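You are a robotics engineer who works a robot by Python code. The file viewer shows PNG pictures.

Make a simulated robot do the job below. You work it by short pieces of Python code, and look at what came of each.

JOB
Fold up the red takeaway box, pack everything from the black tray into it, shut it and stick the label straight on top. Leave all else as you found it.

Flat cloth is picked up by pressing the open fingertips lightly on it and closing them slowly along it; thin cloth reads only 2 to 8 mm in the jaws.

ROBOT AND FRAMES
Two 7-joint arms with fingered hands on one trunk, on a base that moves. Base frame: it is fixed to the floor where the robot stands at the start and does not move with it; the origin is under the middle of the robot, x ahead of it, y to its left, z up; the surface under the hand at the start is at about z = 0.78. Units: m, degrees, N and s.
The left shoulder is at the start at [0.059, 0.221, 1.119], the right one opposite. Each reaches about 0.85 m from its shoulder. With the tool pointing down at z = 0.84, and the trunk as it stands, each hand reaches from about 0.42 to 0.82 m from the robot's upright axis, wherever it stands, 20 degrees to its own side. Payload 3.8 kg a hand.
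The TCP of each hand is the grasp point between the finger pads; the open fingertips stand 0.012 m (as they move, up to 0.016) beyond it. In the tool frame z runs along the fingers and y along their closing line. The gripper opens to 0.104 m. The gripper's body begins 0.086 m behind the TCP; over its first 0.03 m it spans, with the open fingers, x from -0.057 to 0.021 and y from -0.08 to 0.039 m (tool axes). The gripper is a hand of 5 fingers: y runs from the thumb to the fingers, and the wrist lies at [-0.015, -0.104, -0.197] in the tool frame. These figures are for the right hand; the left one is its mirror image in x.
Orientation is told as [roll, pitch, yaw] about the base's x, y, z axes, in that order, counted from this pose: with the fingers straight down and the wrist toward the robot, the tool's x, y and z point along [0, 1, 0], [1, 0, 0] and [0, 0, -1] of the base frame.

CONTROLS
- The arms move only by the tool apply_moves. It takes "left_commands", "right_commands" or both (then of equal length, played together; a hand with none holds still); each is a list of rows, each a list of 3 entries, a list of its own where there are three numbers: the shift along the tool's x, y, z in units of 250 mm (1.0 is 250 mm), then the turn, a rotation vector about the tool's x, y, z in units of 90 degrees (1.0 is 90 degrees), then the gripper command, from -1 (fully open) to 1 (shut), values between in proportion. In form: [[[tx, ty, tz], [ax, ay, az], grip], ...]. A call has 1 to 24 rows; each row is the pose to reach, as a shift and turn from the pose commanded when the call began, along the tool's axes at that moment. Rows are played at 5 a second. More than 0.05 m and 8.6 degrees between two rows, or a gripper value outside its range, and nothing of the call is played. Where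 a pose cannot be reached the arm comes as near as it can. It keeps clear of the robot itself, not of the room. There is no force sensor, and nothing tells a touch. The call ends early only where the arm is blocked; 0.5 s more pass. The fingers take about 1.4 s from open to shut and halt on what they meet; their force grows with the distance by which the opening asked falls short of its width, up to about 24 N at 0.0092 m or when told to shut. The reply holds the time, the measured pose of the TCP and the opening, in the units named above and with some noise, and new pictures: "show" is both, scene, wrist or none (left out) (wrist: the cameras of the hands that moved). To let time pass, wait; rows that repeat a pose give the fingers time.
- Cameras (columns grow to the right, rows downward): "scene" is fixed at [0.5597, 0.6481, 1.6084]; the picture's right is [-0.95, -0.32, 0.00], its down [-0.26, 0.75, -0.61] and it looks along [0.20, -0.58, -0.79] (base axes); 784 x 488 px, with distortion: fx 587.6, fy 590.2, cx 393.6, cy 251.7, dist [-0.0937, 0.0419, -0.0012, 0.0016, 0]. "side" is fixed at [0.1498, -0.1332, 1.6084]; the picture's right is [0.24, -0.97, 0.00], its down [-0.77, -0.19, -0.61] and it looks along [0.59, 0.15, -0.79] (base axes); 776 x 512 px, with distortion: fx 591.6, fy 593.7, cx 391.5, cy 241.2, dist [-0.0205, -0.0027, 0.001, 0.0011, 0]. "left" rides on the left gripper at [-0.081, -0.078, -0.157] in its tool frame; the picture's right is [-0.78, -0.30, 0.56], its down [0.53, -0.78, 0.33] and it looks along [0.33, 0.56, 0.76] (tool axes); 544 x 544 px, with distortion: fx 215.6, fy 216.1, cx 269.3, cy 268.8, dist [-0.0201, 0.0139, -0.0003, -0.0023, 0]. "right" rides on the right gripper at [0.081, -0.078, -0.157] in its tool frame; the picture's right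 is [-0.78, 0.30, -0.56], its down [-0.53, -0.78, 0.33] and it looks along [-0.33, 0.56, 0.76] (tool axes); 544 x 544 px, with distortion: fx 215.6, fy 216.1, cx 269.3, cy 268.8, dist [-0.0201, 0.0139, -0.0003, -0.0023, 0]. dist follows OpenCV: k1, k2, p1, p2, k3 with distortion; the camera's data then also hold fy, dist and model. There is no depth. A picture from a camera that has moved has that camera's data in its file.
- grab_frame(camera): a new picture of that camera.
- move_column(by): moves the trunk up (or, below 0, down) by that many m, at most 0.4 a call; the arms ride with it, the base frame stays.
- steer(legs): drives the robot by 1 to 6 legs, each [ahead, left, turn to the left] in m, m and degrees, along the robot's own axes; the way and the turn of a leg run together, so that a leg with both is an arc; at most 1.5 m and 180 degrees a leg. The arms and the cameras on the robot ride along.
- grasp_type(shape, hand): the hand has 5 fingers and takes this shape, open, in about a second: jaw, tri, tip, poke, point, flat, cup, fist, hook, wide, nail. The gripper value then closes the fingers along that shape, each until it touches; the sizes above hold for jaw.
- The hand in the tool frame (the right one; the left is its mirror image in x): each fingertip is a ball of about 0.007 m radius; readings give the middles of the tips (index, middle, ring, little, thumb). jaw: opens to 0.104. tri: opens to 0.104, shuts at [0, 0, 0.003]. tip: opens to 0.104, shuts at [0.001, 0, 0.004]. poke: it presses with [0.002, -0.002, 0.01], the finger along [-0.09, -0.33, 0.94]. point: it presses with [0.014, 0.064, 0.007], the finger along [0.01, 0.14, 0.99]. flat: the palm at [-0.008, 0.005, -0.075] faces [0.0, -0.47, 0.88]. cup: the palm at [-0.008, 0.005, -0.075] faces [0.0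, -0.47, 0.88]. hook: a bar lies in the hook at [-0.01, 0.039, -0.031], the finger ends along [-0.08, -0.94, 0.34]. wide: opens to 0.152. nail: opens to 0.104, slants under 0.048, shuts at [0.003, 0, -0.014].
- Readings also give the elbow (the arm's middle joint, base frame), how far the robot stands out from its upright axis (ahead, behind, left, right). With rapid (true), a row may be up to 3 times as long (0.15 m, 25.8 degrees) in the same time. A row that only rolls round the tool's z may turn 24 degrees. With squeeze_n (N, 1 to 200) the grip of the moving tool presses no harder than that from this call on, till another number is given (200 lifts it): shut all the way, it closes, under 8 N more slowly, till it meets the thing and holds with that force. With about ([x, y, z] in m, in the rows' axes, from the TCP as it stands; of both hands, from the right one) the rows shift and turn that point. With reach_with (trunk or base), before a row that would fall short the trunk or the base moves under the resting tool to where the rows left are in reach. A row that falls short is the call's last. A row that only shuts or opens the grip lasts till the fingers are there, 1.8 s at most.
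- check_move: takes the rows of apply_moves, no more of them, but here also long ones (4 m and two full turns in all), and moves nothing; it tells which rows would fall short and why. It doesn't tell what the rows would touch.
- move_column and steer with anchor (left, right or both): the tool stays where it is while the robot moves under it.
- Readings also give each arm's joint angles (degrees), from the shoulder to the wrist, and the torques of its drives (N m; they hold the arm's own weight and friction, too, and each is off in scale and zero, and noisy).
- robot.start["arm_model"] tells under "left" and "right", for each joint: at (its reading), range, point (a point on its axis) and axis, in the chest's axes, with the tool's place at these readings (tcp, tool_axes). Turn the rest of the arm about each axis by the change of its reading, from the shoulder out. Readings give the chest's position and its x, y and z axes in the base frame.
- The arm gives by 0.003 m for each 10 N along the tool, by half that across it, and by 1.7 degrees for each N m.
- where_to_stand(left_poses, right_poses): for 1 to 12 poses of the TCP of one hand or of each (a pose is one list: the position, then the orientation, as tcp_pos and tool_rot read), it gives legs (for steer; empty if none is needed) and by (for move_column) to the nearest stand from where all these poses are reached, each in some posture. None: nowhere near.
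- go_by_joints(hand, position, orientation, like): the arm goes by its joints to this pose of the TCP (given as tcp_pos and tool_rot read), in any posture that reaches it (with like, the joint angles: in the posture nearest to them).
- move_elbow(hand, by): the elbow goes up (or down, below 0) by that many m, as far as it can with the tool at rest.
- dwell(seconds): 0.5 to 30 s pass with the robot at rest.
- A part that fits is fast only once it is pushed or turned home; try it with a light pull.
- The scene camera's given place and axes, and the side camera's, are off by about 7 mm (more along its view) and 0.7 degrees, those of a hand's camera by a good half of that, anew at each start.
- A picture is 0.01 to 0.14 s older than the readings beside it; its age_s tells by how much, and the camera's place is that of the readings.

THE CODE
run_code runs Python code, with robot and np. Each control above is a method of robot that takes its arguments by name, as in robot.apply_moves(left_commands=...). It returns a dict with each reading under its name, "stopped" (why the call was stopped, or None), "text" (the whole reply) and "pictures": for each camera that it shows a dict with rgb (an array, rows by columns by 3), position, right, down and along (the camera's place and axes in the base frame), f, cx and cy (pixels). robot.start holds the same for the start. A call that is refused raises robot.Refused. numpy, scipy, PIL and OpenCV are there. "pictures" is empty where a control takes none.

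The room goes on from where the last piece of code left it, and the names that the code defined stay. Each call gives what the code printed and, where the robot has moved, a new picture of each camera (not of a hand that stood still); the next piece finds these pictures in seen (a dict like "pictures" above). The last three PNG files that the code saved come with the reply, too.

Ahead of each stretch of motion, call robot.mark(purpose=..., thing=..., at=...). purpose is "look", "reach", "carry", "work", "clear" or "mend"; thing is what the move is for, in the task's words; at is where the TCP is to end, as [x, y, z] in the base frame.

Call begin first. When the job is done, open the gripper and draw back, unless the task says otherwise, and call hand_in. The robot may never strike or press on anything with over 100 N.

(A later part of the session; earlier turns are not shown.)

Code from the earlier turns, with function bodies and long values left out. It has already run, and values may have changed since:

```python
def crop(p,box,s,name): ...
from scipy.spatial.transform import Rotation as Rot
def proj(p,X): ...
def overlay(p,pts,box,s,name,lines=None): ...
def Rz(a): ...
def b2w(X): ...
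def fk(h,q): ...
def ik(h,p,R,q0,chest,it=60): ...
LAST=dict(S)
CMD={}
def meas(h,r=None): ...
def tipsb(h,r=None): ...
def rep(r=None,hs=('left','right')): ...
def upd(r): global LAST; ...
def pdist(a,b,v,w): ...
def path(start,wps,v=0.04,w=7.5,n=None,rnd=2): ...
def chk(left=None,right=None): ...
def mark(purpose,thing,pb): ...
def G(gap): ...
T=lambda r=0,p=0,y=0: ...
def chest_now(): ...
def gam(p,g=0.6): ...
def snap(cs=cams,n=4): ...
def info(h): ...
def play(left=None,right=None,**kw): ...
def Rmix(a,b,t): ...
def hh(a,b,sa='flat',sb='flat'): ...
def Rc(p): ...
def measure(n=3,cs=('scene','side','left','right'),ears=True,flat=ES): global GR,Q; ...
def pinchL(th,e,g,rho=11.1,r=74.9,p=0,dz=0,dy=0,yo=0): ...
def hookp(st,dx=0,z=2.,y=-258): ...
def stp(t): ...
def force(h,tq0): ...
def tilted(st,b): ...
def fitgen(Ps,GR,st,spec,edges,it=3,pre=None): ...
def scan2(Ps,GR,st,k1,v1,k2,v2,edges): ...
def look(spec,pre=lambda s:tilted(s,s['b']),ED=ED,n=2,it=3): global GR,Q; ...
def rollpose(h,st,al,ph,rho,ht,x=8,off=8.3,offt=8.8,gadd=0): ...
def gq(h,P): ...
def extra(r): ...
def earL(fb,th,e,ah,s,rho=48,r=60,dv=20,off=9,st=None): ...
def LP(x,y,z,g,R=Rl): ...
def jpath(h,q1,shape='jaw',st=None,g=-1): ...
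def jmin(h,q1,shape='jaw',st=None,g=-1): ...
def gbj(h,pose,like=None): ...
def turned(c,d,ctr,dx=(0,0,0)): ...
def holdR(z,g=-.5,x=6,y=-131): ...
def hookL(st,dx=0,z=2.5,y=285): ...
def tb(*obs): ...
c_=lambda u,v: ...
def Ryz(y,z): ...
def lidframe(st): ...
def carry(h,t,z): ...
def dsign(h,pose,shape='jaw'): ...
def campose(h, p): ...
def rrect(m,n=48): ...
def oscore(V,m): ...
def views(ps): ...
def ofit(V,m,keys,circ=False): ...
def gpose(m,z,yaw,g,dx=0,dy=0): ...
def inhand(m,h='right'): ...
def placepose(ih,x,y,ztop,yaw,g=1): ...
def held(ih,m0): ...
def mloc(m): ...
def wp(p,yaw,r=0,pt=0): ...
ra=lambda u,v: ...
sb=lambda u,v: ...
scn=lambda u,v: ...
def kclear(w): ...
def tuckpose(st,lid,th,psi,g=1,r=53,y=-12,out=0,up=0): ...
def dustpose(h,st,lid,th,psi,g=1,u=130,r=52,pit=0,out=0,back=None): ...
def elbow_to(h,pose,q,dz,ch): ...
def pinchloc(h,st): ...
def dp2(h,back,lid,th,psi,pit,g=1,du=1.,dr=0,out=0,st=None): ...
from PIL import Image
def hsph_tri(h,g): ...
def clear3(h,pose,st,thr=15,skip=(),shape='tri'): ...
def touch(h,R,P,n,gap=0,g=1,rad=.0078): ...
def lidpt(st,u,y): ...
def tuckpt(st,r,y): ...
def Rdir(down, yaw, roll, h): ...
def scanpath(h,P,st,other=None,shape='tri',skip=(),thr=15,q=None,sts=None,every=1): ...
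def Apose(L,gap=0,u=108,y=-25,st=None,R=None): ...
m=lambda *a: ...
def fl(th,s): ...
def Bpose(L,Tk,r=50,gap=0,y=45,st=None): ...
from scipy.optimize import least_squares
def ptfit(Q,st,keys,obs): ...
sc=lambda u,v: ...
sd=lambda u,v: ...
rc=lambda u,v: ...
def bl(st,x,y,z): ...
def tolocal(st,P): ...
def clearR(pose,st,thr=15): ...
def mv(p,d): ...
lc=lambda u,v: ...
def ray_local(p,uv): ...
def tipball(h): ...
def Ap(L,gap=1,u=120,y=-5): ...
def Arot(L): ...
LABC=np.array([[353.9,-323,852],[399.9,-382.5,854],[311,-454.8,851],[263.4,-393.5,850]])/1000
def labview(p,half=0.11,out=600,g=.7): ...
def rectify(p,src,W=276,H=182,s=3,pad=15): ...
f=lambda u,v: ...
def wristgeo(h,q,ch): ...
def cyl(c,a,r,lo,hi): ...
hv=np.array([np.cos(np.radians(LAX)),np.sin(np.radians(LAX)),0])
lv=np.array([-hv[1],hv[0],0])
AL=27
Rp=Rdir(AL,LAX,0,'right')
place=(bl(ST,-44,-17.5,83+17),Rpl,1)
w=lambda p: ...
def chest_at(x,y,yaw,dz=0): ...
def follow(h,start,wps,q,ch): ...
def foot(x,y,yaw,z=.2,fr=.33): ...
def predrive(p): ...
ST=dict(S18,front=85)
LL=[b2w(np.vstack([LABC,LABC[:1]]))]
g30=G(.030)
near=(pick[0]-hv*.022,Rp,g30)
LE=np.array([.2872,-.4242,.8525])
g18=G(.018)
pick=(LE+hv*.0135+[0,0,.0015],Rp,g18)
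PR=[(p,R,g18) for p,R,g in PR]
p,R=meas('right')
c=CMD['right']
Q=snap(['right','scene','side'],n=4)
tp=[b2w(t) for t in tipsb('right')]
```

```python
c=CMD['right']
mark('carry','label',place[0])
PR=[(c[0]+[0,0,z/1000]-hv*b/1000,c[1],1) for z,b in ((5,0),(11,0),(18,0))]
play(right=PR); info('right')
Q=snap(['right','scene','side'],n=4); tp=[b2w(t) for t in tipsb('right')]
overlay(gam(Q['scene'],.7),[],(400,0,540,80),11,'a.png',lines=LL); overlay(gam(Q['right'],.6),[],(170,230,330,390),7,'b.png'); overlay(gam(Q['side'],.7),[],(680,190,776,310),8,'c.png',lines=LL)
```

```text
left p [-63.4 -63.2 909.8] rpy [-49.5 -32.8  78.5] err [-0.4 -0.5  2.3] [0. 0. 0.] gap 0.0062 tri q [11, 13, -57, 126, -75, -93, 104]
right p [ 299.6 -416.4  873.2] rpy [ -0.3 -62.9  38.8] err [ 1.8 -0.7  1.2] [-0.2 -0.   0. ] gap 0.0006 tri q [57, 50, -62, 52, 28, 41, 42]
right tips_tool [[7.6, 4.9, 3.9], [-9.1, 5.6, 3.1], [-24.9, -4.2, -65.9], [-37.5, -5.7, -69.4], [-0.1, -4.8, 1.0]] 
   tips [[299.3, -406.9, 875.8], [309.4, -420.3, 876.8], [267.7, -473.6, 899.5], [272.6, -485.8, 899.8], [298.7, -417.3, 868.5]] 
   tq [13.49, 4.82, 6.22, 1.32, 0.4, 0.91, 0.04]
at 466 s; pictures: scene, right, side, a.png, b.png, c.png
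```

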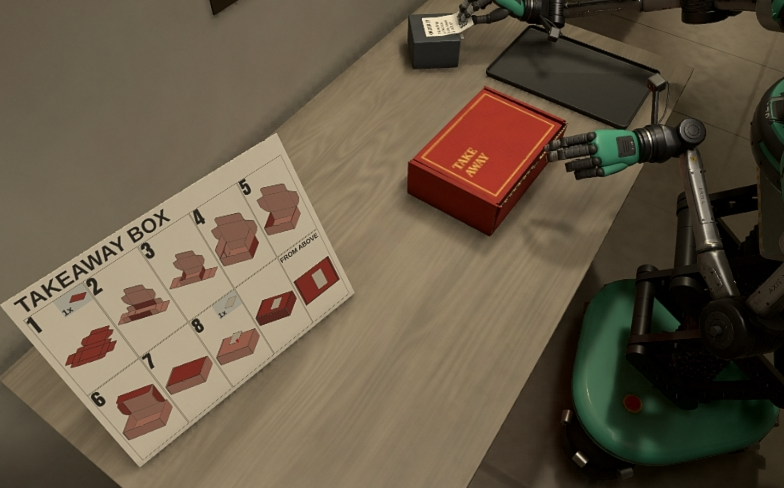

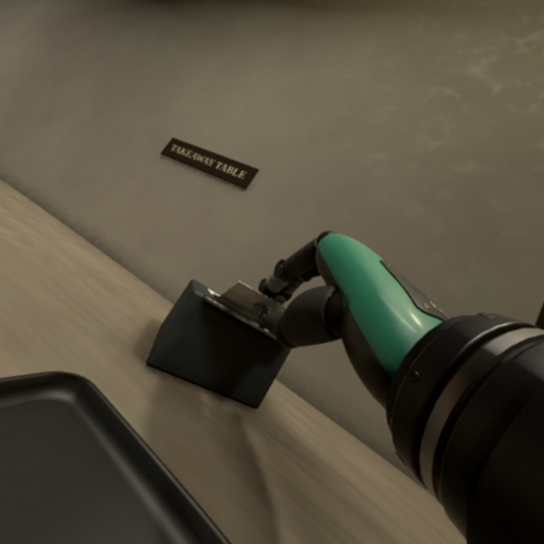

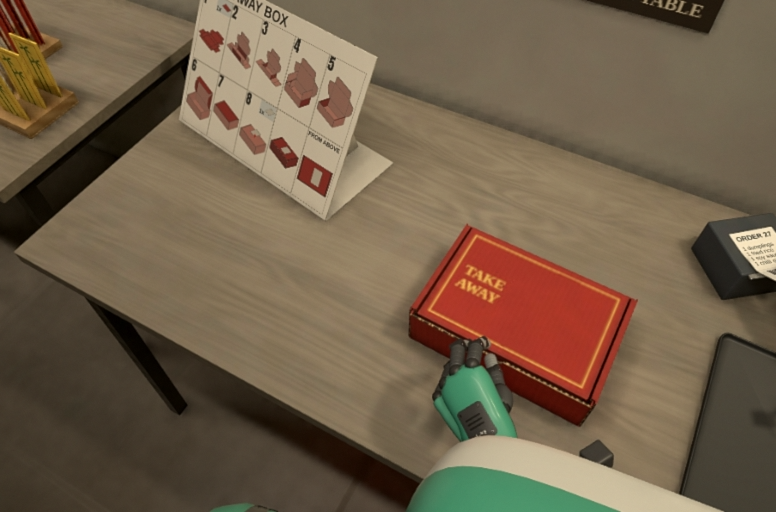

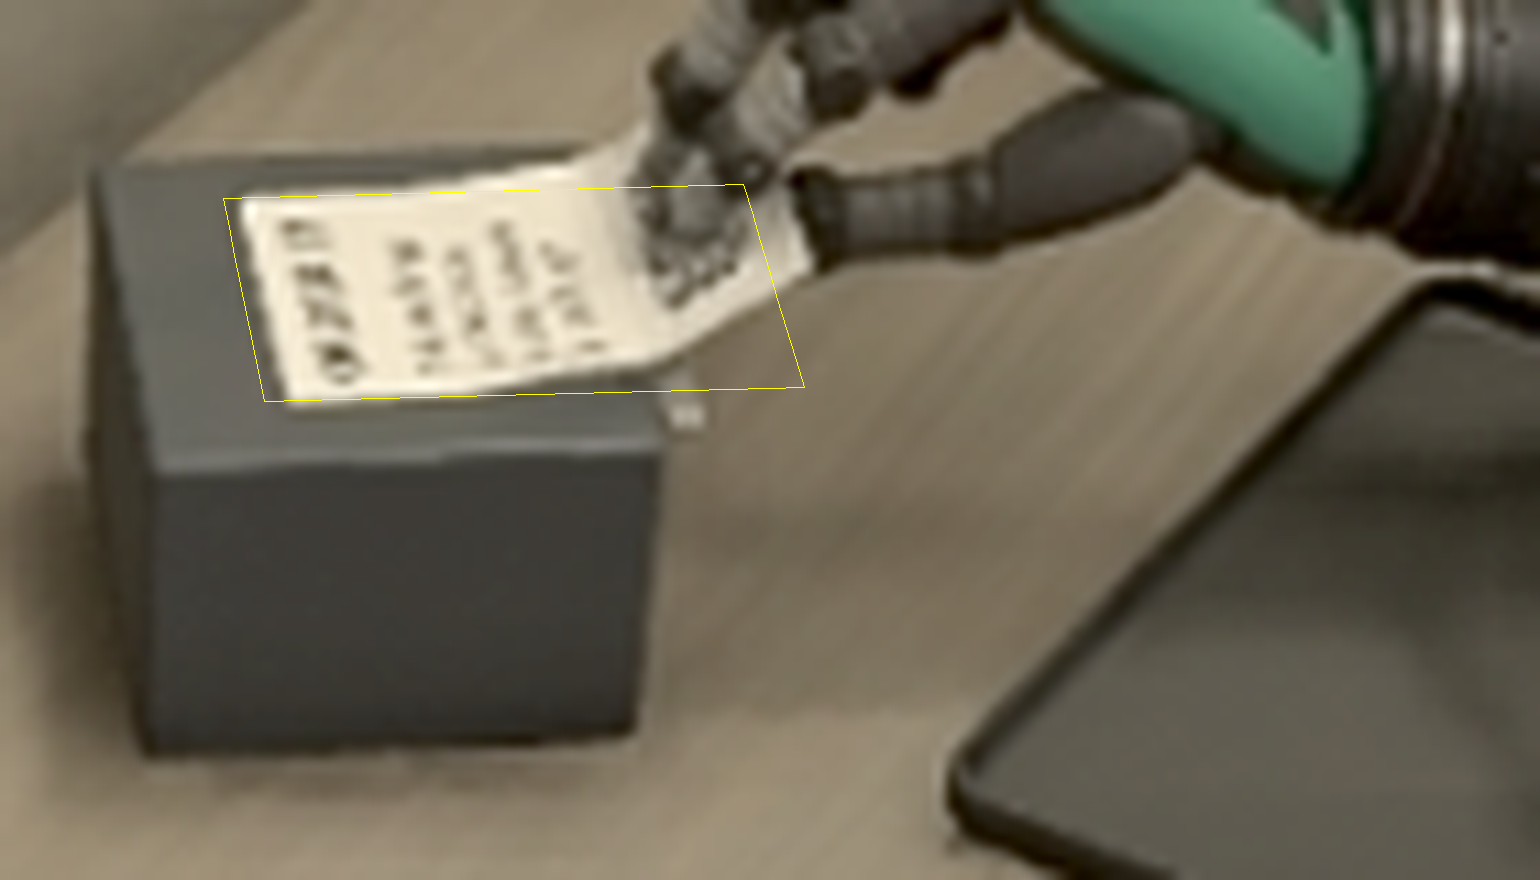

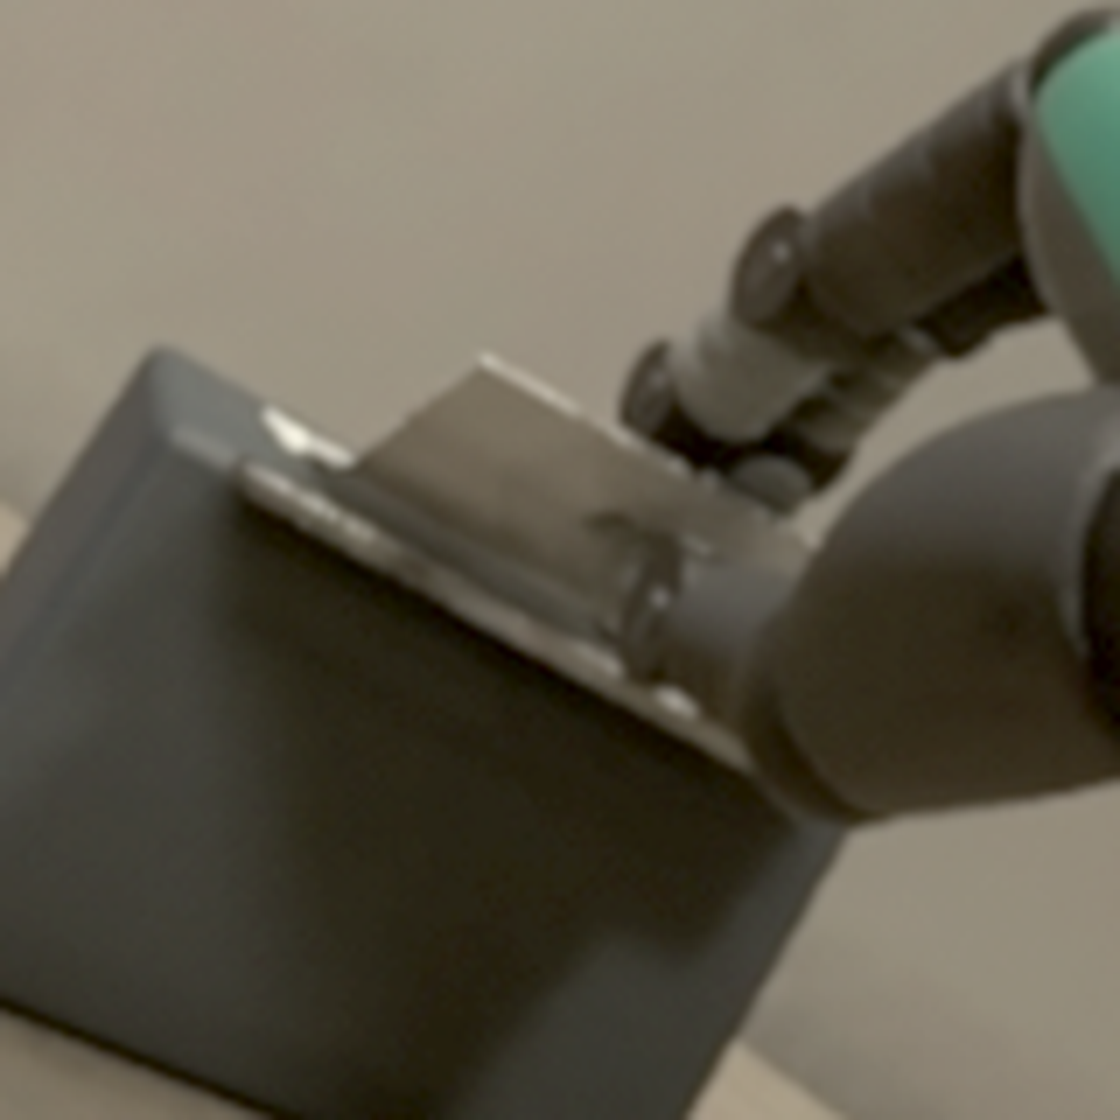

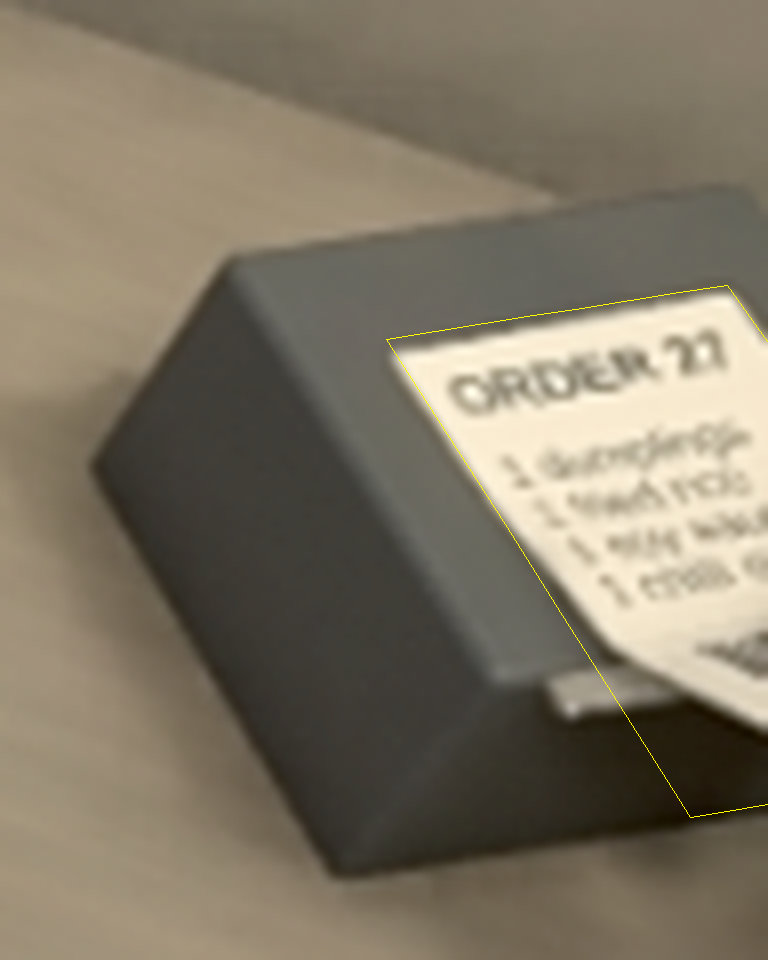

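```python
c=CMD['right']; Rpl=Rdir(AL,ST['yaw'],0,'right')
hover=(bl(ST,-34,-17.5,83+88),Rpl,1)
WR=[(c[0]+m(-4,-3,50),c[1],1),(c[0]+m(-25,-5,95),c[1],1),(m(150,-280,985),Rmix(c[1],Rpl,.5),1),(hover[0]+m(10,-25,22),Rmix(c[1],Rpl,.93),1),hover]
PR=path(c,WR,v=.03,w=5)
RL=T(0,0,-40); g8=G(.008)
lw=(bl(ST,52,62,83+75),RL,g8); l0=CMD['left']
WL=[(l0[0]+m(25,45,45),Rmix(l0[1],RL,.2),g8),(m(40,30,985),Rmix(l0[1],RL,.62),g8),lw]
PLf=path(l0,WL,n=len(PR)-4); print(len(PR),len(PLf),max(pdist(a,b,.05,8.6) for a,b in zip([l0]+PLf[:-1],PLf)))
scanpath('right',PR,ST,PLf,thr=40,every=2); scanpath('left',PLf,ST,PR,thr=40,every=2); print(dsign('left',lw))
r=chk(PLf,PR)
```

```text
17 13 1.016763495100221
0 [ 295 -418  902] [ 57  54 -61  58  29  37  42] e0 hh 376 {}
2 [ 275 -416  955] [ 55  63 -56  74  34  28  40] e0 hh 388 {}
4 [ 235 -376  972] [ 31  61 -28  95  56  11   7] e0 hh 345 {}
6 [ 195 -332  978] [ 15  26   1 110  45 -15 -15] e0 hh 295 {}
8 [ 158 -286  981] [ 11   2   2 120  23 -23 -18] e0 hh 239 {}
10 [ 122 -239  981] [  4 -17  -4 125   4 -21 -22] e0 hh 182 {}
12 [  87 -191  979] [ -2 -20 -17 124 -49 -18  21] e0 hh 127 {}
14 [  53 -142  974] [ -3 -20 -30 119 -89 -29  55] e0 hh 98 {}
16 [ 27 -95 952] [   0  -20  -39  108 -106  -45   70] e0 hh 82 {}
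0 [-53 -45 925] [ 12  18 -52 133 -64 -87  95] e0 hh 376 {}
2 [-31 -17 951] [ 16  28 -40 141 -37 -79  78] e0 hh 388 {}
4 [ -4   3 967] [ 25  37 -29 139  -5 -73  63] e0 hh 345 {}
6 [ 25  16 975] [ 36  43 -26 130  24 -68  45] e0 hh 295 {}
8 [ 55  15 972] [ 50  42 -31 116  45 -67  25] e0 hh 239 {}
10 [ 86   0 958] [ 62  35 -38  99  59 -72   4] e0 hh 182 {}
12 [117 -20 940] [ 73  24 -45  77  66 -78 -15] e0 hh 127 {}
('palm', 265)
every row is in reach
left fingertips at the last pose, as now bent (base frame): [[0.709, -0.184, 0.938], [0.724, -0.173, 0.938], [0.727, -0.15, 0.997], [0.735, -0.143, 1.004], [0.704, -0.161, 0.939]]
right fingertips at the last pose, as now bent (base frame): [[0.615, -0.216, 0.954], [0.609, -0.232, 0.955], [0.542, -0.227, 0.978], [0.534, -0.237, 0.978], [0.606, -0.221, 0.946]]
at 466 s; pictures: scene, side
```

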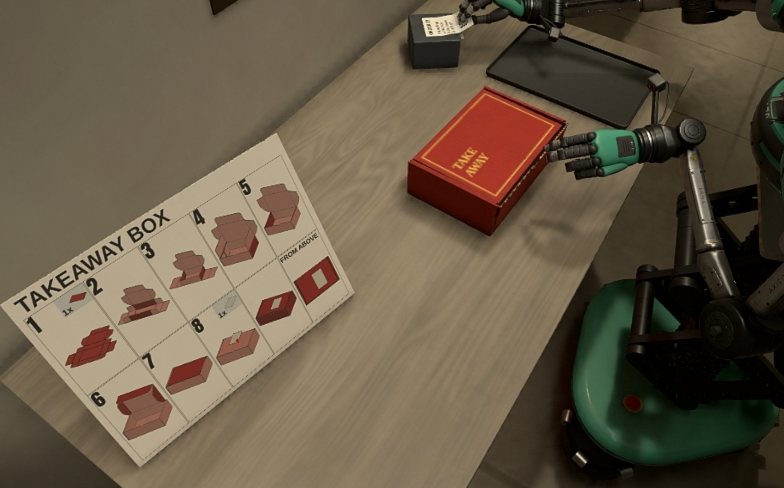

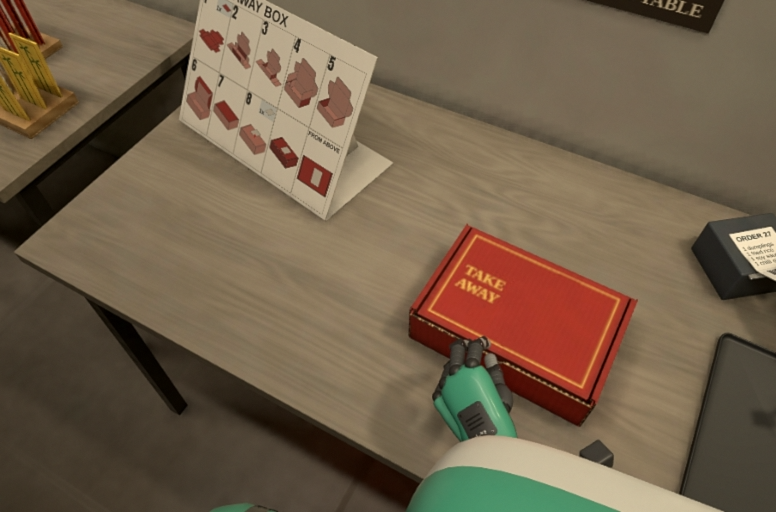

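```python
def trace(h,P,q=None,every=2):
    q=np.array(LAST[h+'_joint angles'] if q is None else q,float); ch=chest_now(); mq=0
    for i,p in enumerate(P):
        q0=q; q,e,pts=ik(h,np.array(p[0]),p[1],q,ch); mq=max(mq,np.abs(q-q0).max())
        if i%every==0 or i==len(P)-1: print(i,np.round(p[0]*1000).astype(int),np.round(q).astype(int),'e%.0f'%(e*1000),'elb',np.round(pts[3],2),'wr',np.round(pts[5],2))
    print('max joint step',round(mq)); return q
Rh=lambda a,d=AL: Rdir(d,a,0,'right')
hover=(bl(ST,-34,-17.5,83+80),Rpl,1)
for nm,WR in (('A',[(c[0]+m(-6,-4,45),c[1],1),(m(275,-410,945),Rh(26,24),1),(m(235,-365,950),Rh(2,22),1),(m(130,-240,958),Rh(-5,25),1),(hover[0]+m(10,-20,8),Rpl,1),hover]),
              ('B',[(c[0]+m(-6,-4,40),Rh(38,22),1),(m(280,-405,935),Rh(24,15),1),(m(240,-350,940),Rh(0,14),1),(m(130,-230,950),Rh(-5,20),1),(hover[0]+m(10,-20,5),Rpl,1),hover])):
    PR=path(c,WR,v=.03,w=5.5); print(nm,len(PR)); trace('right',PR)
```

```text
A 19
0 [ 294 -418  901] [ 57  55 -60  59  30  37  42] e0 elb [-0.18 -0.61  1.  ] wr [ 0.13 -0.57  0.9 ]
2 [ 279 -412  937] [ 41  57 -40  79  47  22  17] e0 elb [-0.22 -0.63  0.99] wr [ 0.09 -0.53  0.92]
4 [ 262 -396  946] [ 23  36  -8  92  56   4 -19] e0 elb [-0.26 -0.57  0.9 ] wr [ 0.06 -0.48  0.93]
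6 [ 240 -371  949] [ 19   3  10 101  39  -8 -36] e0 elb [-0.29 -0.43  0.84] wr [ 0.02 -0.42  0.93]
8 [ 204 -328  952] [ 16 -19  12 108  24  -7 -44] e0 elb [-0.34 -0.33  0.85] wr [-0.02 -0.34  0.93]
10 [ 166 -283  955] [  9 -20   0 113 -64 -10  40] e0 elb [-0.37 -0.32  0.85] wr [-0.06 -0.29  0.94]
12 [ 129 -237  956] [  4 -20 -12 115 -86 -20  59] e0 elb [-0.4  -0.32  0.85] wr [-0.09 -0.24  0.94]
14 [  93 -191  956] [  0 -20 -22 115 -96 -28  65] e0 elb [-0.42 -0.32  0.85] wr [-0.13 -0.19  0.95]
16 [  58 -143  953] [  -1  -20  -31  113 -103  -36   68] e0 elb [-0.43 -0.32  0.85] wr [-0.17 -0.14  0.95]
18 [ 27 -95 944] [  -1  -20  -39  107 -108  -44   72] e0 elb [-0.43 -0.32  0.86] wr [-0.2  -0.1   0.94]
max joint step 54
B 19
0 [ 293 -418  901] [ 55  53 -58  57  32  40  38] e0 elb [-0.18 -0.61  0.99] wr [ 0.13 -0.57  0.88]
2 [ 284 -410  927] [ 42  52 -42  71  46  33  15] e0 elb [-0.21 -0.61  0.97] wr [ 0.1  -0.53  0.89]
4 [ 270 -391  935] [ 28  42 -23  83  59  25 -15] e0 elb [-0.24 -0.59  0.92] wr [ 0.07 -0.47  0.89]
6 [ 250 -365  939] [ 20  22  -8  92  64  18 -45] e0 elb [-0.27 -0.51  0.86] wr [ 0.04 -0.41  0.89]
8 [ 214 -322  942] [ 15   0  -1 100  64  15 -69] e0 elb [-0.32 -0.41  0.84] wr [-0.   -0.34  0.89]
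10 [ 174 -278  946] [ 10 -14  -3 106  62  14 -81] e0 elb [-0.36 -0.35  0.84] wr [-0.05 -0.28  0.91]
12 [ 135 -234  949] [  4 -20 -10 110  65  18 -92] e0 elb [-0.4  -0.33  0.85] wr [-0.09 -0.23  0.92]
14 [  97 -189  950] [   0  -20  -20  112   71   27 -102] e0 elb [-0.42 -0.32  0.85] wr [-0.13 -0.19  0.93]
16 [  60 -143  949] [  -2  -20  -30  112   73   35 -108] e0 elb [-0.43 -0.32  0.85] wr [-0.16 -0.14  0.94]
18 [ 27 -95 944] [  -1  -20  -39  107   72   44 -108] e0 elb [-0.43 -0.32  0.86] wr [-0.2  -0.1   0.94]
max joint step 15
at 466 s; pictures: none, as the robot has not moved
```

```python
ch=chest_now()
lift=(c[0]+m(-22,-6,95),Rh(33,25),1)
PR=path(c,[(c[0]+m(-5,-3,45),c[1],1),lift],v=.025); q1=trace('right',PR,every=9)
hover=(bl(ST,-34,-17.5,83+88),Rpl,1)
for seed in ([31,3,-67,94,102,82,-98],[20,0,-55,105,90,65,-100],[45,10,-85,100,120,90,-85]):
    q2,e,pts=ik('right',hover[0],hover[1],seed,ch); print(np.round(q2),e,np.round(pts[3],2))
    for t in np.linspace(0,1,7):
        q=q1+(q2-q1)*t; p,R,pts,_=fk('right',q); p=ch[0]+ch[1]@p; R=ch[1]@R; pts=pts@ch[1].T+ch[0]
        far=p+R@np.array([0,-.02,.098])
        print('   ',np.round(p*1000),'z',np.round(R[:,2],2),'x',np.round(R[:,0],2),'far',np.round(far*1000),'wr',np.round(pts[5],2),'elb',np.round(pts[3],2),hh(lw,(p,R,1),'jaw','jaw'))
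```

```text
0 [ 295 -417  896] [ 57  54 -61  58  29  38  42] e0 elb [-0.18 -0.61  1.  ] wr [ 0.13 -0.57  0.89]
3 [ 276 -422  967] [ 48  63 -47  79  42  24  29] e0 elb [-0.21 -0.65  1.02] wr [ 0.1  -0.56  0.96]
max joint step 8
[  32.    7.  -62.  108.  107.   82. -110.] 1.5554765783772798e-06 [-0.25 -0.41  0.86]
    [ 276. -422.  967.] z [ 0.76  0.49 -0.42] x [-0.54  0.84  0.  ] far [ 343. -378.  907.] wr [ 0.1  -0.56  0.96] elb [-0.21 -0.65  1.02] 373
    [ 237. -311.  961.] z [ 0.77  0.59 -0.24] x [-0.61  0.79 -0.07] far [ 309. -257.  919.] wr [ 0.08 -0.46  0.91] elb [-0.2  -0.62  0.98] 255
    [ 193. -231.  972.] z [ 0.82  0.57 -0.05] x [-0.57  0.82 -0.07] far [ 274. -177.  947.] wr [ 0.04 -0.36  0.88] elb [-0.2  -0.58  0.94] 166
    [ 154. -180.  984.] z [0.9  0.44 0.06] x [-0.44  0.9   0.  ] far [ 243. -136.  969.] wr [-0.01 -0.28  0.87] elb [-0.2  -0.54  0.91] 110
    [ 117. -148.  985.] z [0.97 0.25 0.01] x [-0.25  0.96  0.09] far [ 212. -122.  966.] wr [-0.07 -0.2   0.88] elb [-0.21 -0.5   0.89] 80
    [  78. -123.  973.] z [ 0.98  0.07 -0.19] x [-0.05  0.99  0.11] far [ 170. -114.  935.] wr [-0.13 -0.14  0.91] elb [-0.23 -0.45  0.87] 72
    [ 27. -95. 952.] z [ 0.89 -0.05 -0.45] x [0.05 1.   0.  ] far [105. -99. 890.] wr [-0.2  -0.1   0.95] elb [-0.25 -0.41  0.86] 82
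[  18.   -2.  -51.  108.   95.   67. -113.] 8.378879418135287e-05 [-0.32 -0.38  0.84]
    [ 276. -422.  967.] z [ 0.76  0.49 -0.42] x [-0.54  0.84  0.  ] far [ 343. -378.  907.] wr [ 0.1  -0.56  0.96] elb [-0.21 -0.65  1.02] 373
    [ 234. -304.  941.] z [ 0.77  0.57 -0.28] x [-0.61  0.79 -0.07] far [ 306. -252.  894.] wr [ 0.07 -0.45  0.9 ] elb [-0.21 -0.61  0.97] 248
    [ 185. -216.  938.] z [ 0.81  0.57 -0.13] x [-0.58  0.81 -0.09] far [ 264. -163.  906.] wr [ 0.03 -0.35  0.86] elb [-0.21 -0.57  0.93] 150
    [ 139. -158.  947.] z [ 0.89  0.46 -0.03] x [-0.46  0.89 -0.04] far [ 226. -114.  924.] wr [-0.03 -0.27  0.85] elb [-0.23 -0.53  0.89] 86
    [ 100. -125.  956.] z [ 0.96  0.28 -0.06] x [-0.28  0.96  0.03] far [193. -97. 931.] wr [-0.09 -0.19  0.86] elb [-0.25 -0.48  0.86] 63
    [  64. -107.  958.] z [ 0.97  0.09 -0.22] x [-0.08  0.99  0.06] far [155. -97. 917.] wr [-0.15 -0.14  0.9 ] elb [-0.29 -0.43  0.84] 72
    [ 27. -95. 952.] z [ 0.89 -0.05 -0.45] x [0.05 1.   0.  ] far [105. -99. 890.] wr [-0.2  -0.1   0.95] elb [-0.32 -0.38  0.84] 82
[  51.   14.  -78.  108.  122.   98. -103.] 9.542961544862776e-06 [-0.18 -0.42  0.91]
    [ 276. -422.  967.] z [ 0.76  0.49 -0.42] x [-0.54  0.84  0.  ] far [ 343. -378.  907.] wr [ 0.1  -0.56  0.96] elb [-0.21 -0.65  1.02] 373
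    [ 238. -312.  985.] z [ 0.77  0.61 -0.19] x [-0.63  0.78 -0.04] far [ 311. -255.  947.] wr [ 0.08 -0.46  0.92] elb [-0.2  -0.62  0.99] 257
    [ 198. -238. 1011.] z [0.81 0.59 0.04] x [-0.59  0.81 -0.01] far [ 278. -181.  995.] wr [ 0.05 -0.37  0.9 ] elb [-0.19 -0.59  0.96] 179
    [ 163. -193. 1027.] z [0.88 0.44 0.15] x [-0.46  0.88  0.09] far [ 252. -146. 1022.] wr [ 0.01 -0.28  0.89] elb [-0.18 -0.55  0.94] 130
    [ 131. -160. 1021.] z [0.96 0.25 0.07] x [-0.26  0.94  0.2 ] far [ 226. -131. 1008.] wr [-0.05 -0.2   0.9 ] elb [-0.17 -0.51  0.93] 95
    [  89. -128.  992.] z [ 0.98  0.09 -0.17] x [-0.05  0.98  0.19] far [ 182. -116.  956.] wr [-0.12 -0.14  0.92] elb [-0.17 -0.47  0.91] 71
    [ 27. -95. 952.] z [ 0.89 -0.05 -0.45] x [0.05 1.   0.  ] far [105. -99. 890.] wr [-0.2  -0.1   0.95] elb [-0.18 -0.42  0.91] 82
at 466 s; pictures: none, as the robot has not moved
```

```python
WR=[(c[0]+m(-6,-4,40),Rh(38,22),1),(m(280,-405,938),Rh(25,15),1),(m(244,-356,945),Rh(4,14),1),(m(205,-315,952),Rh(-2,15),1)]
PR=path(c,WR,v=.022,w=4.2,n=14); trace('right',PR)
PLf=path(l0,WL,n=14); print(max(pdist(a,b,.05,8.6) for a,b in zip([l0]+PLf[:-1],PLf)),min(hh(a,b,'jaw','jaw') for a,b in zip(PLf,PR)))
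print([clear3('right',p,ST,50) for p in PR[-3:]],[clear3('left',p,ST,25) for p in PLf])
r=chk(PLf,PR)
if 'every row is in reach' in r['text']:
    mark('carry','label',place[0]); play(PLf,PR); info('right')
    Q=snap(n=4)
    crop(gam(Q['scene'],.7),(400,0,600,130),7,'a.png'); crop(gam(Q['right'],.6),(170,230,330,390),7,'b.png'); crop(gam(Q['side'],.7),(600,190,776,350),7,'c.png')
```

```text
0 [ 295 -418  891] [ 56  52 -59  55  30  41  40] e0 elb [-0.18 -0.6   0.99] wr [ 0.13 -0.57  0.88]
2 [ 288 -415  920] [ 49  54 -50  65  39  37  28] e0 elb [-0.19 -0.62  0.99] wr [ 0.11 -0.55  0.89]
4 [ 281 -407  932] [ 39  52 -39  74  48  32  11] e0 elb [-0.21 -0.61  0.96] wr [ 0.09 -0.52  0.89]
6 [ 271 -393  939] [ 30  45 -25  82  57  26 -10] e0 elb [-0.23 -0.6   0.93] wr [ 0.07 -0.48  0.89]
8 [ 259 -377  942] [ 23  32 -13  89  63  20 -31] e0 elb [-0.26 -0.55  0.89] wr [ 0.05 -0.44  0.89]
10 [ 243 -356  945] [ 19  16  -5  94  65  16 -52] e0 elb [-0.28 -0.49  0.85] wr [ 0.03 -0.39  0.89]
12 [ 218 -329  950] [ 16   1  -1 100  64  15 -67] e0 elb [-0.31 -0.42  0.84] wr [ 0.   -0.34  0.9 ]
13 [ 205 -315  952] [ 15  -4  -1 102  63  15 -72] e0 elb [-0.33 -0.39  0.84] wr [-0.01 -0.32  0.9 ]
max joint step 11
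0.9441375311644902 190
[{'oR': 'cam 50'}, {'lid': 'cam 48', 'eFR': 'cam 46', 'dR': 'cam 48', 'oR': 'cam 38', 'iR': 'cam 42'}, {'lid': 'cam 40', 'eFR': 'cam 37', 'dR': 'cam 40', 'oR': 'cam 33', 'iR': 'cam 35'}] [{}, {}, {}, {}, {}, {}, {}, {}, {}, {}, {}, {}, {}, {}]
every row is in reach
left fingertips at the last pose, as now bent (base frame): [[0.709, -0.184, 0.938], [0.724, -0.173, 0.938], [0.727, -0.15, 0.997], [0.735, -0.143, 1.004], [0.704, -0.161, 0.939]]
right fingertips at the last pose, as now bent (base frame): [[0.732, -0.473, 0.956], [0.726, -0.489, 0.957], [0.655, -0.485, 0.966], [0.648, -0.495, 0.965], [0.725, -0.479, 0.947]]
left p [115.7 -20.7 942.4] rpy [ -0.2  -0.1 -40.2] err [-1.  -0.5  2.9] [-0.2  0.1 -0.2] gap 0.0079 tri q [73, 24, -43, 78, 66, -80, -16]
right p [ 205.9 -315.   950.4] rpy [ -1.6 -75.   -0.6] err [ 0.9  0.  -1.6] [-0.4  0.  -0.1] gap 0.0007 tri q [16, 6, -8, 102, 81, 24, -82]
right tips_tool [[9.2, 3.9, 3.7], [-9.1, 5.6, 3.1], [-24.9, -4.2, -65.9], [-37.5, -5.7, -69.4], [0.9, -6.6, 2.3]] 
   tips [[210.8, -305.9, 953.1], [210.0, -324.2, 955.1], [140.3, -337.3, 963.6], [136.1, -349.8, 963.1], [206.5, -314.1, 943.4]] 
   tq [9.2, 0.24, 1.39, 7.14, -0.52, 0.07, 0.06]
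at 469 s; pictures: scene, right, left, side, a.png, b.png, c.png
```

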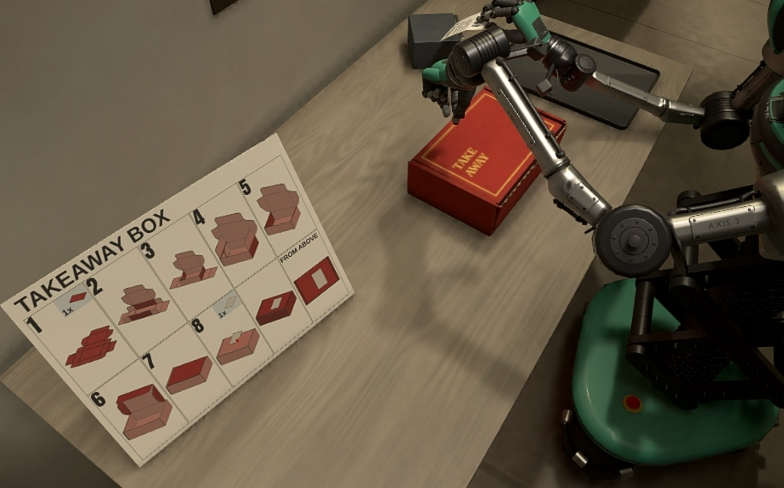

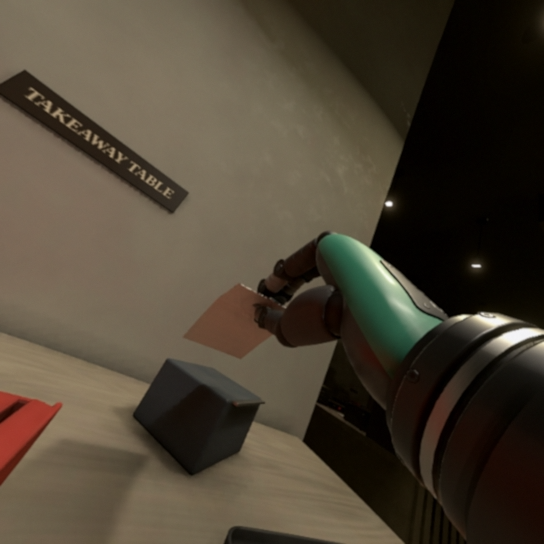

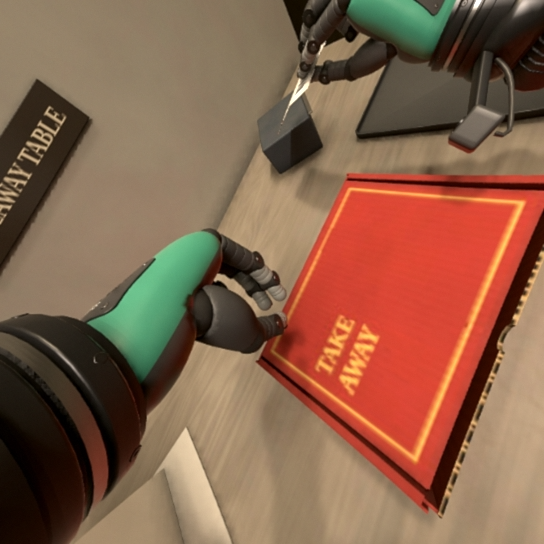

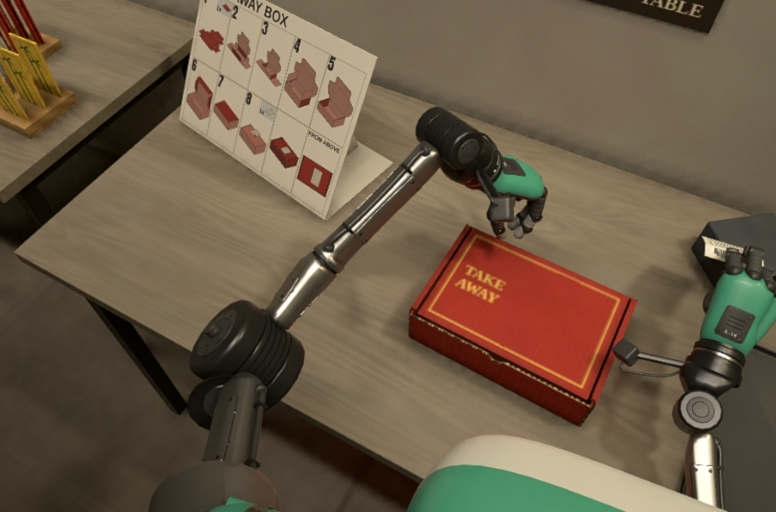

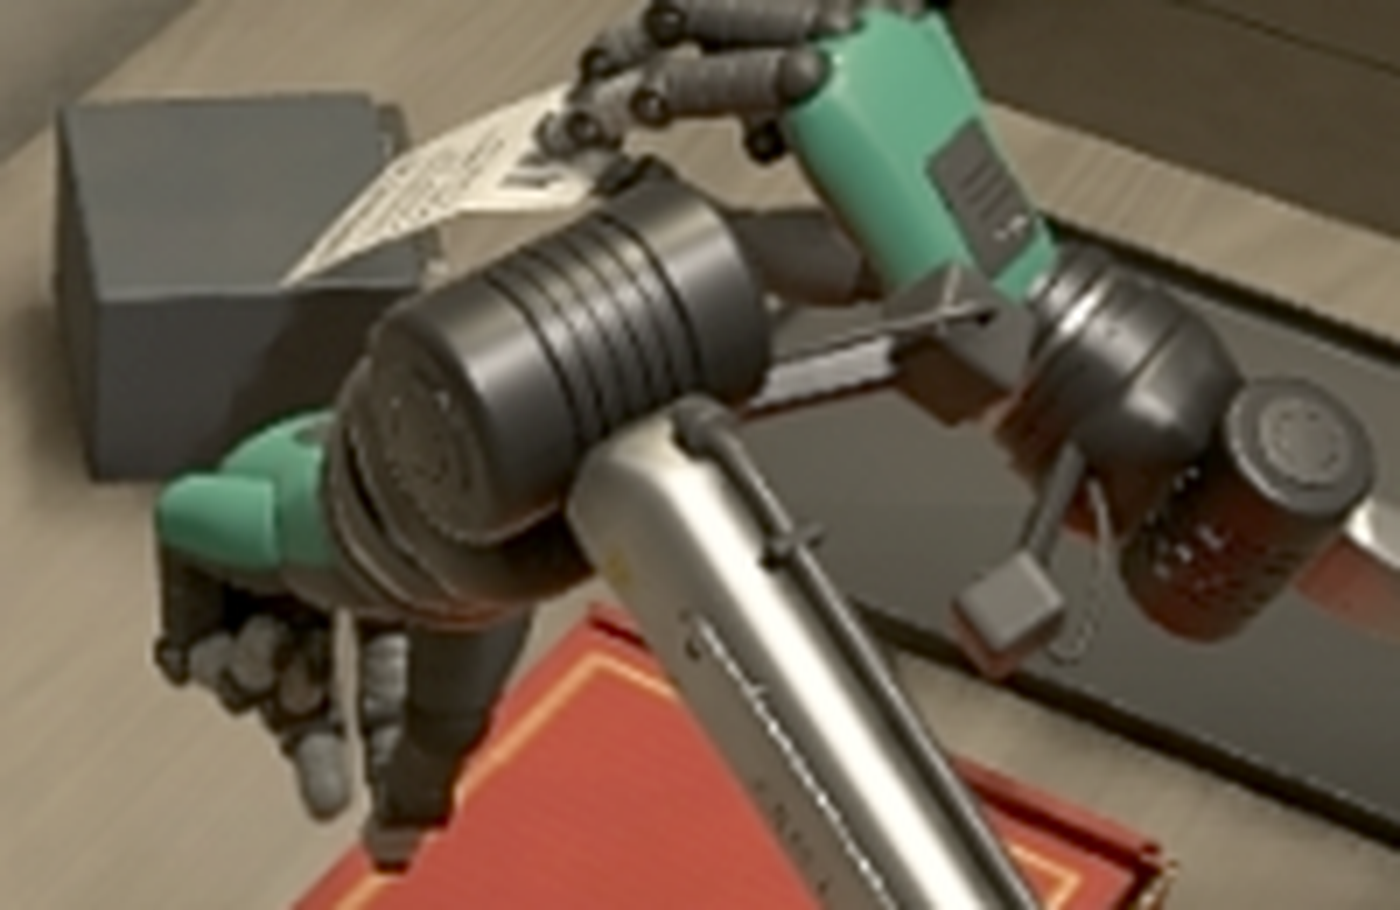

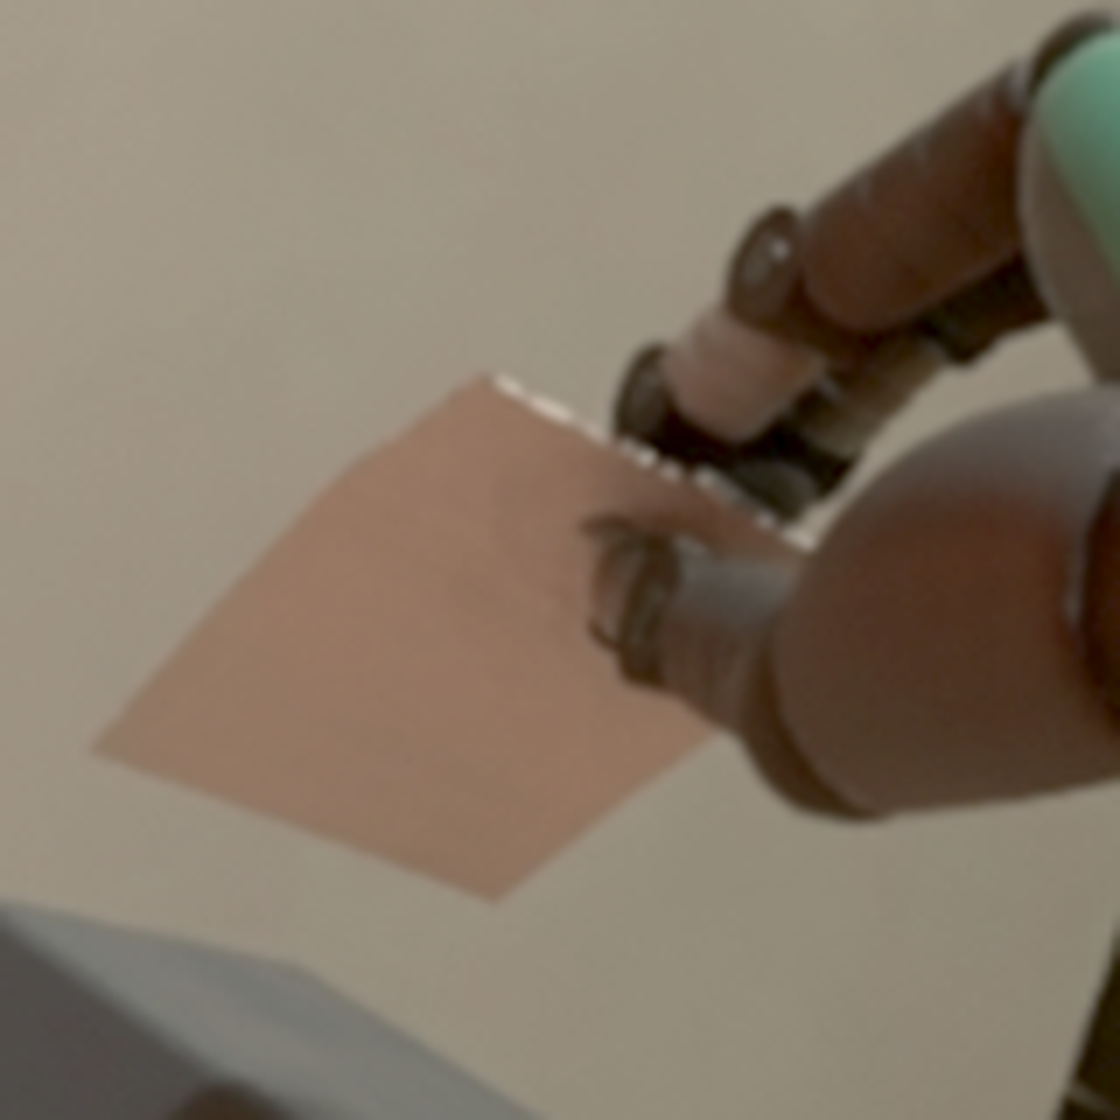

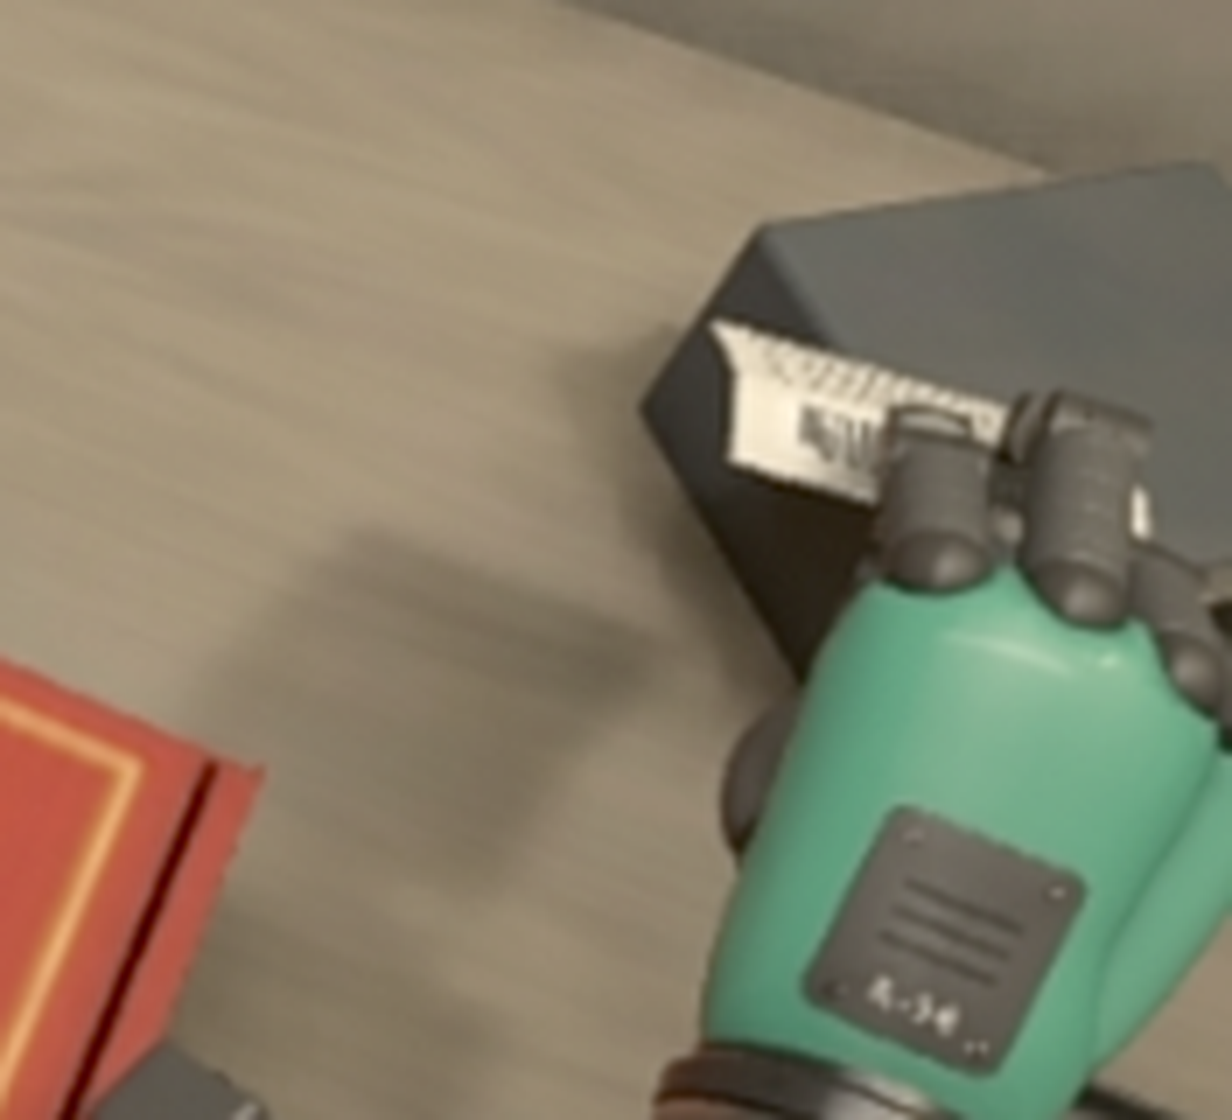

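```python
def labpts(d):
    R=Rz(d['yaw'])@Rot.from_euler('x',d['roll'],degrees=True).as_matrix(); p=np.array([d['x'],d['y'],d['z']]); C=[p]
    l1=d.get('l1',35.); l2=d.get('l2',(115-l1)/2)
    for l,k in ((l1,'p1'),(l2,'p2'),(115-l1-l2,'p3')):
        a=np.radians(d[k]); p=p+R@np.array([np.cos(a),0,-np.sin(a)])*l; C.append(p)
    C=np.array(C); w=R[:,1]*d.get('w',75.5)/2
    return np.vstack([C+w,(C-w)[::-1]])/1000     # 0..3 left edge near->far, 4..7 right edge far->near
def labfit(Q,d,keys,obs):
    def res(v):
        P=labpts(dict(d,**dict(zip(keys,v)))); return np.concatenate([proj(Q[c],b2w(P[i]))-uv for c,i,uv in obs])
    r=least_squares(res,[d[k] for k in keys]); print(dict(zip(keys,np.round(r.x,1).tolist())),np.round(r.fun,1)); return dict(d,**dict(zip(keys,map(float,r.x))))
cp=lambda x0,y0,s:(lambda u,v:np.array([x0+u/s-.5,y0+v/s-.5]))
r_=cp(170,230,7); s_=cp(400,0,7); d_=cp(600,190,7)
obs=[('right',0,r_(487,372)),('right',1,r_(348,470)),('right',3,r_(90,748)),('right',4,r_(495,903)),('scene',3,s_(280,287)),('scene',1,s_(457,210)),('scene',4,s_(395,160)),('side',3,d_(712,322)),('side',1,d_(737,375)),('side',0,d_(728,462)),('side',7,d_(1150,535))]
LD=labfit(Q,dict(x=192,y=-315,z=955,yaw=-2,roll=0,p1=18,p2=40,p3=45,l1=35.),['x','y','z','yaw','roll','p1','p2','p3','l1'],obs)
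def labshow(Q,d,boxes,name):
    P=labpts(d); L=[b2w(np.vstack([P,P[:1]])),b2w(P[[1,6]]),b2w(P[[2,5]])]; ims=[]
    for c,half in boxes:
        u=proj(Q[c],b2w(P.mean(0))); box=(int(u[0]-half),int(u[1]-half),int(u[0]+half),int(u[1]+half)); s=800/(2*half)
        ims.append(np.array(overlay(gam(Q[c],.7),[],box,s,name,lines=L)))
    im=np.vstack([np.hstack(ims[:2]),np.hstack(ims[2:])]) if len(ims)==4 else np.hstack(ims); Image.fromarray(im).save(name)
labshow(Q,LD,[('right',80),('scene',50),('side',50),('left',80)],'a.png')
p,R=meas('right'); print('in hand',np.round((labpts(LD)-p)@R*1000,1)); print('rel TCP',np.round((labpts(LD)-p)*1000,1))
```

```text
{'x': 196.2, 'y': -312.5, 'z': 956.5, 'yaw': 2.4, 'roll': -6.5, 'p1': 22.7, 'p2': 22.6, 'p3': 56.9, 'l1': 34.1} [-2.6 -1.  -2.2 -0.7 -2.4  1.  -0.4 -1.7  1.1 -0.6  1.7 -0.7  0.5 -2.   0.4  0.9  1.3  0.6  2.4 -1.4  3.2  4.3]
Traceback (most recent call last):
  File "code247", line 22, in <module>
    labshow(Q,LD,[('right',80),('scene',50),('side',50),('left',80)],'a.png')
    ~~~~~~~^^^^^^^^^^^^^^^^^^^^^^^^^^^^^^^^^^^^^^^^^^^^^^^^^^^^^^^^^^^^^^^^^^
  File "code247", line 21, in labshow
    im=np.vstack([np.hstack(ims[:2]),np.hstack(ims[2:])]) if len(ims)==4 else np.hstack(ims); Image.fromarray(im).save(name)
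                  ~~~~~~~~~^^^^^^^^^
ValueError: all the input array dimensions except for the concatenation axis must match exactly, but along dimension 0, the array at index 0 has size 800 and the array at index 1 has size 792
at 469 s; pictures: a.png
```

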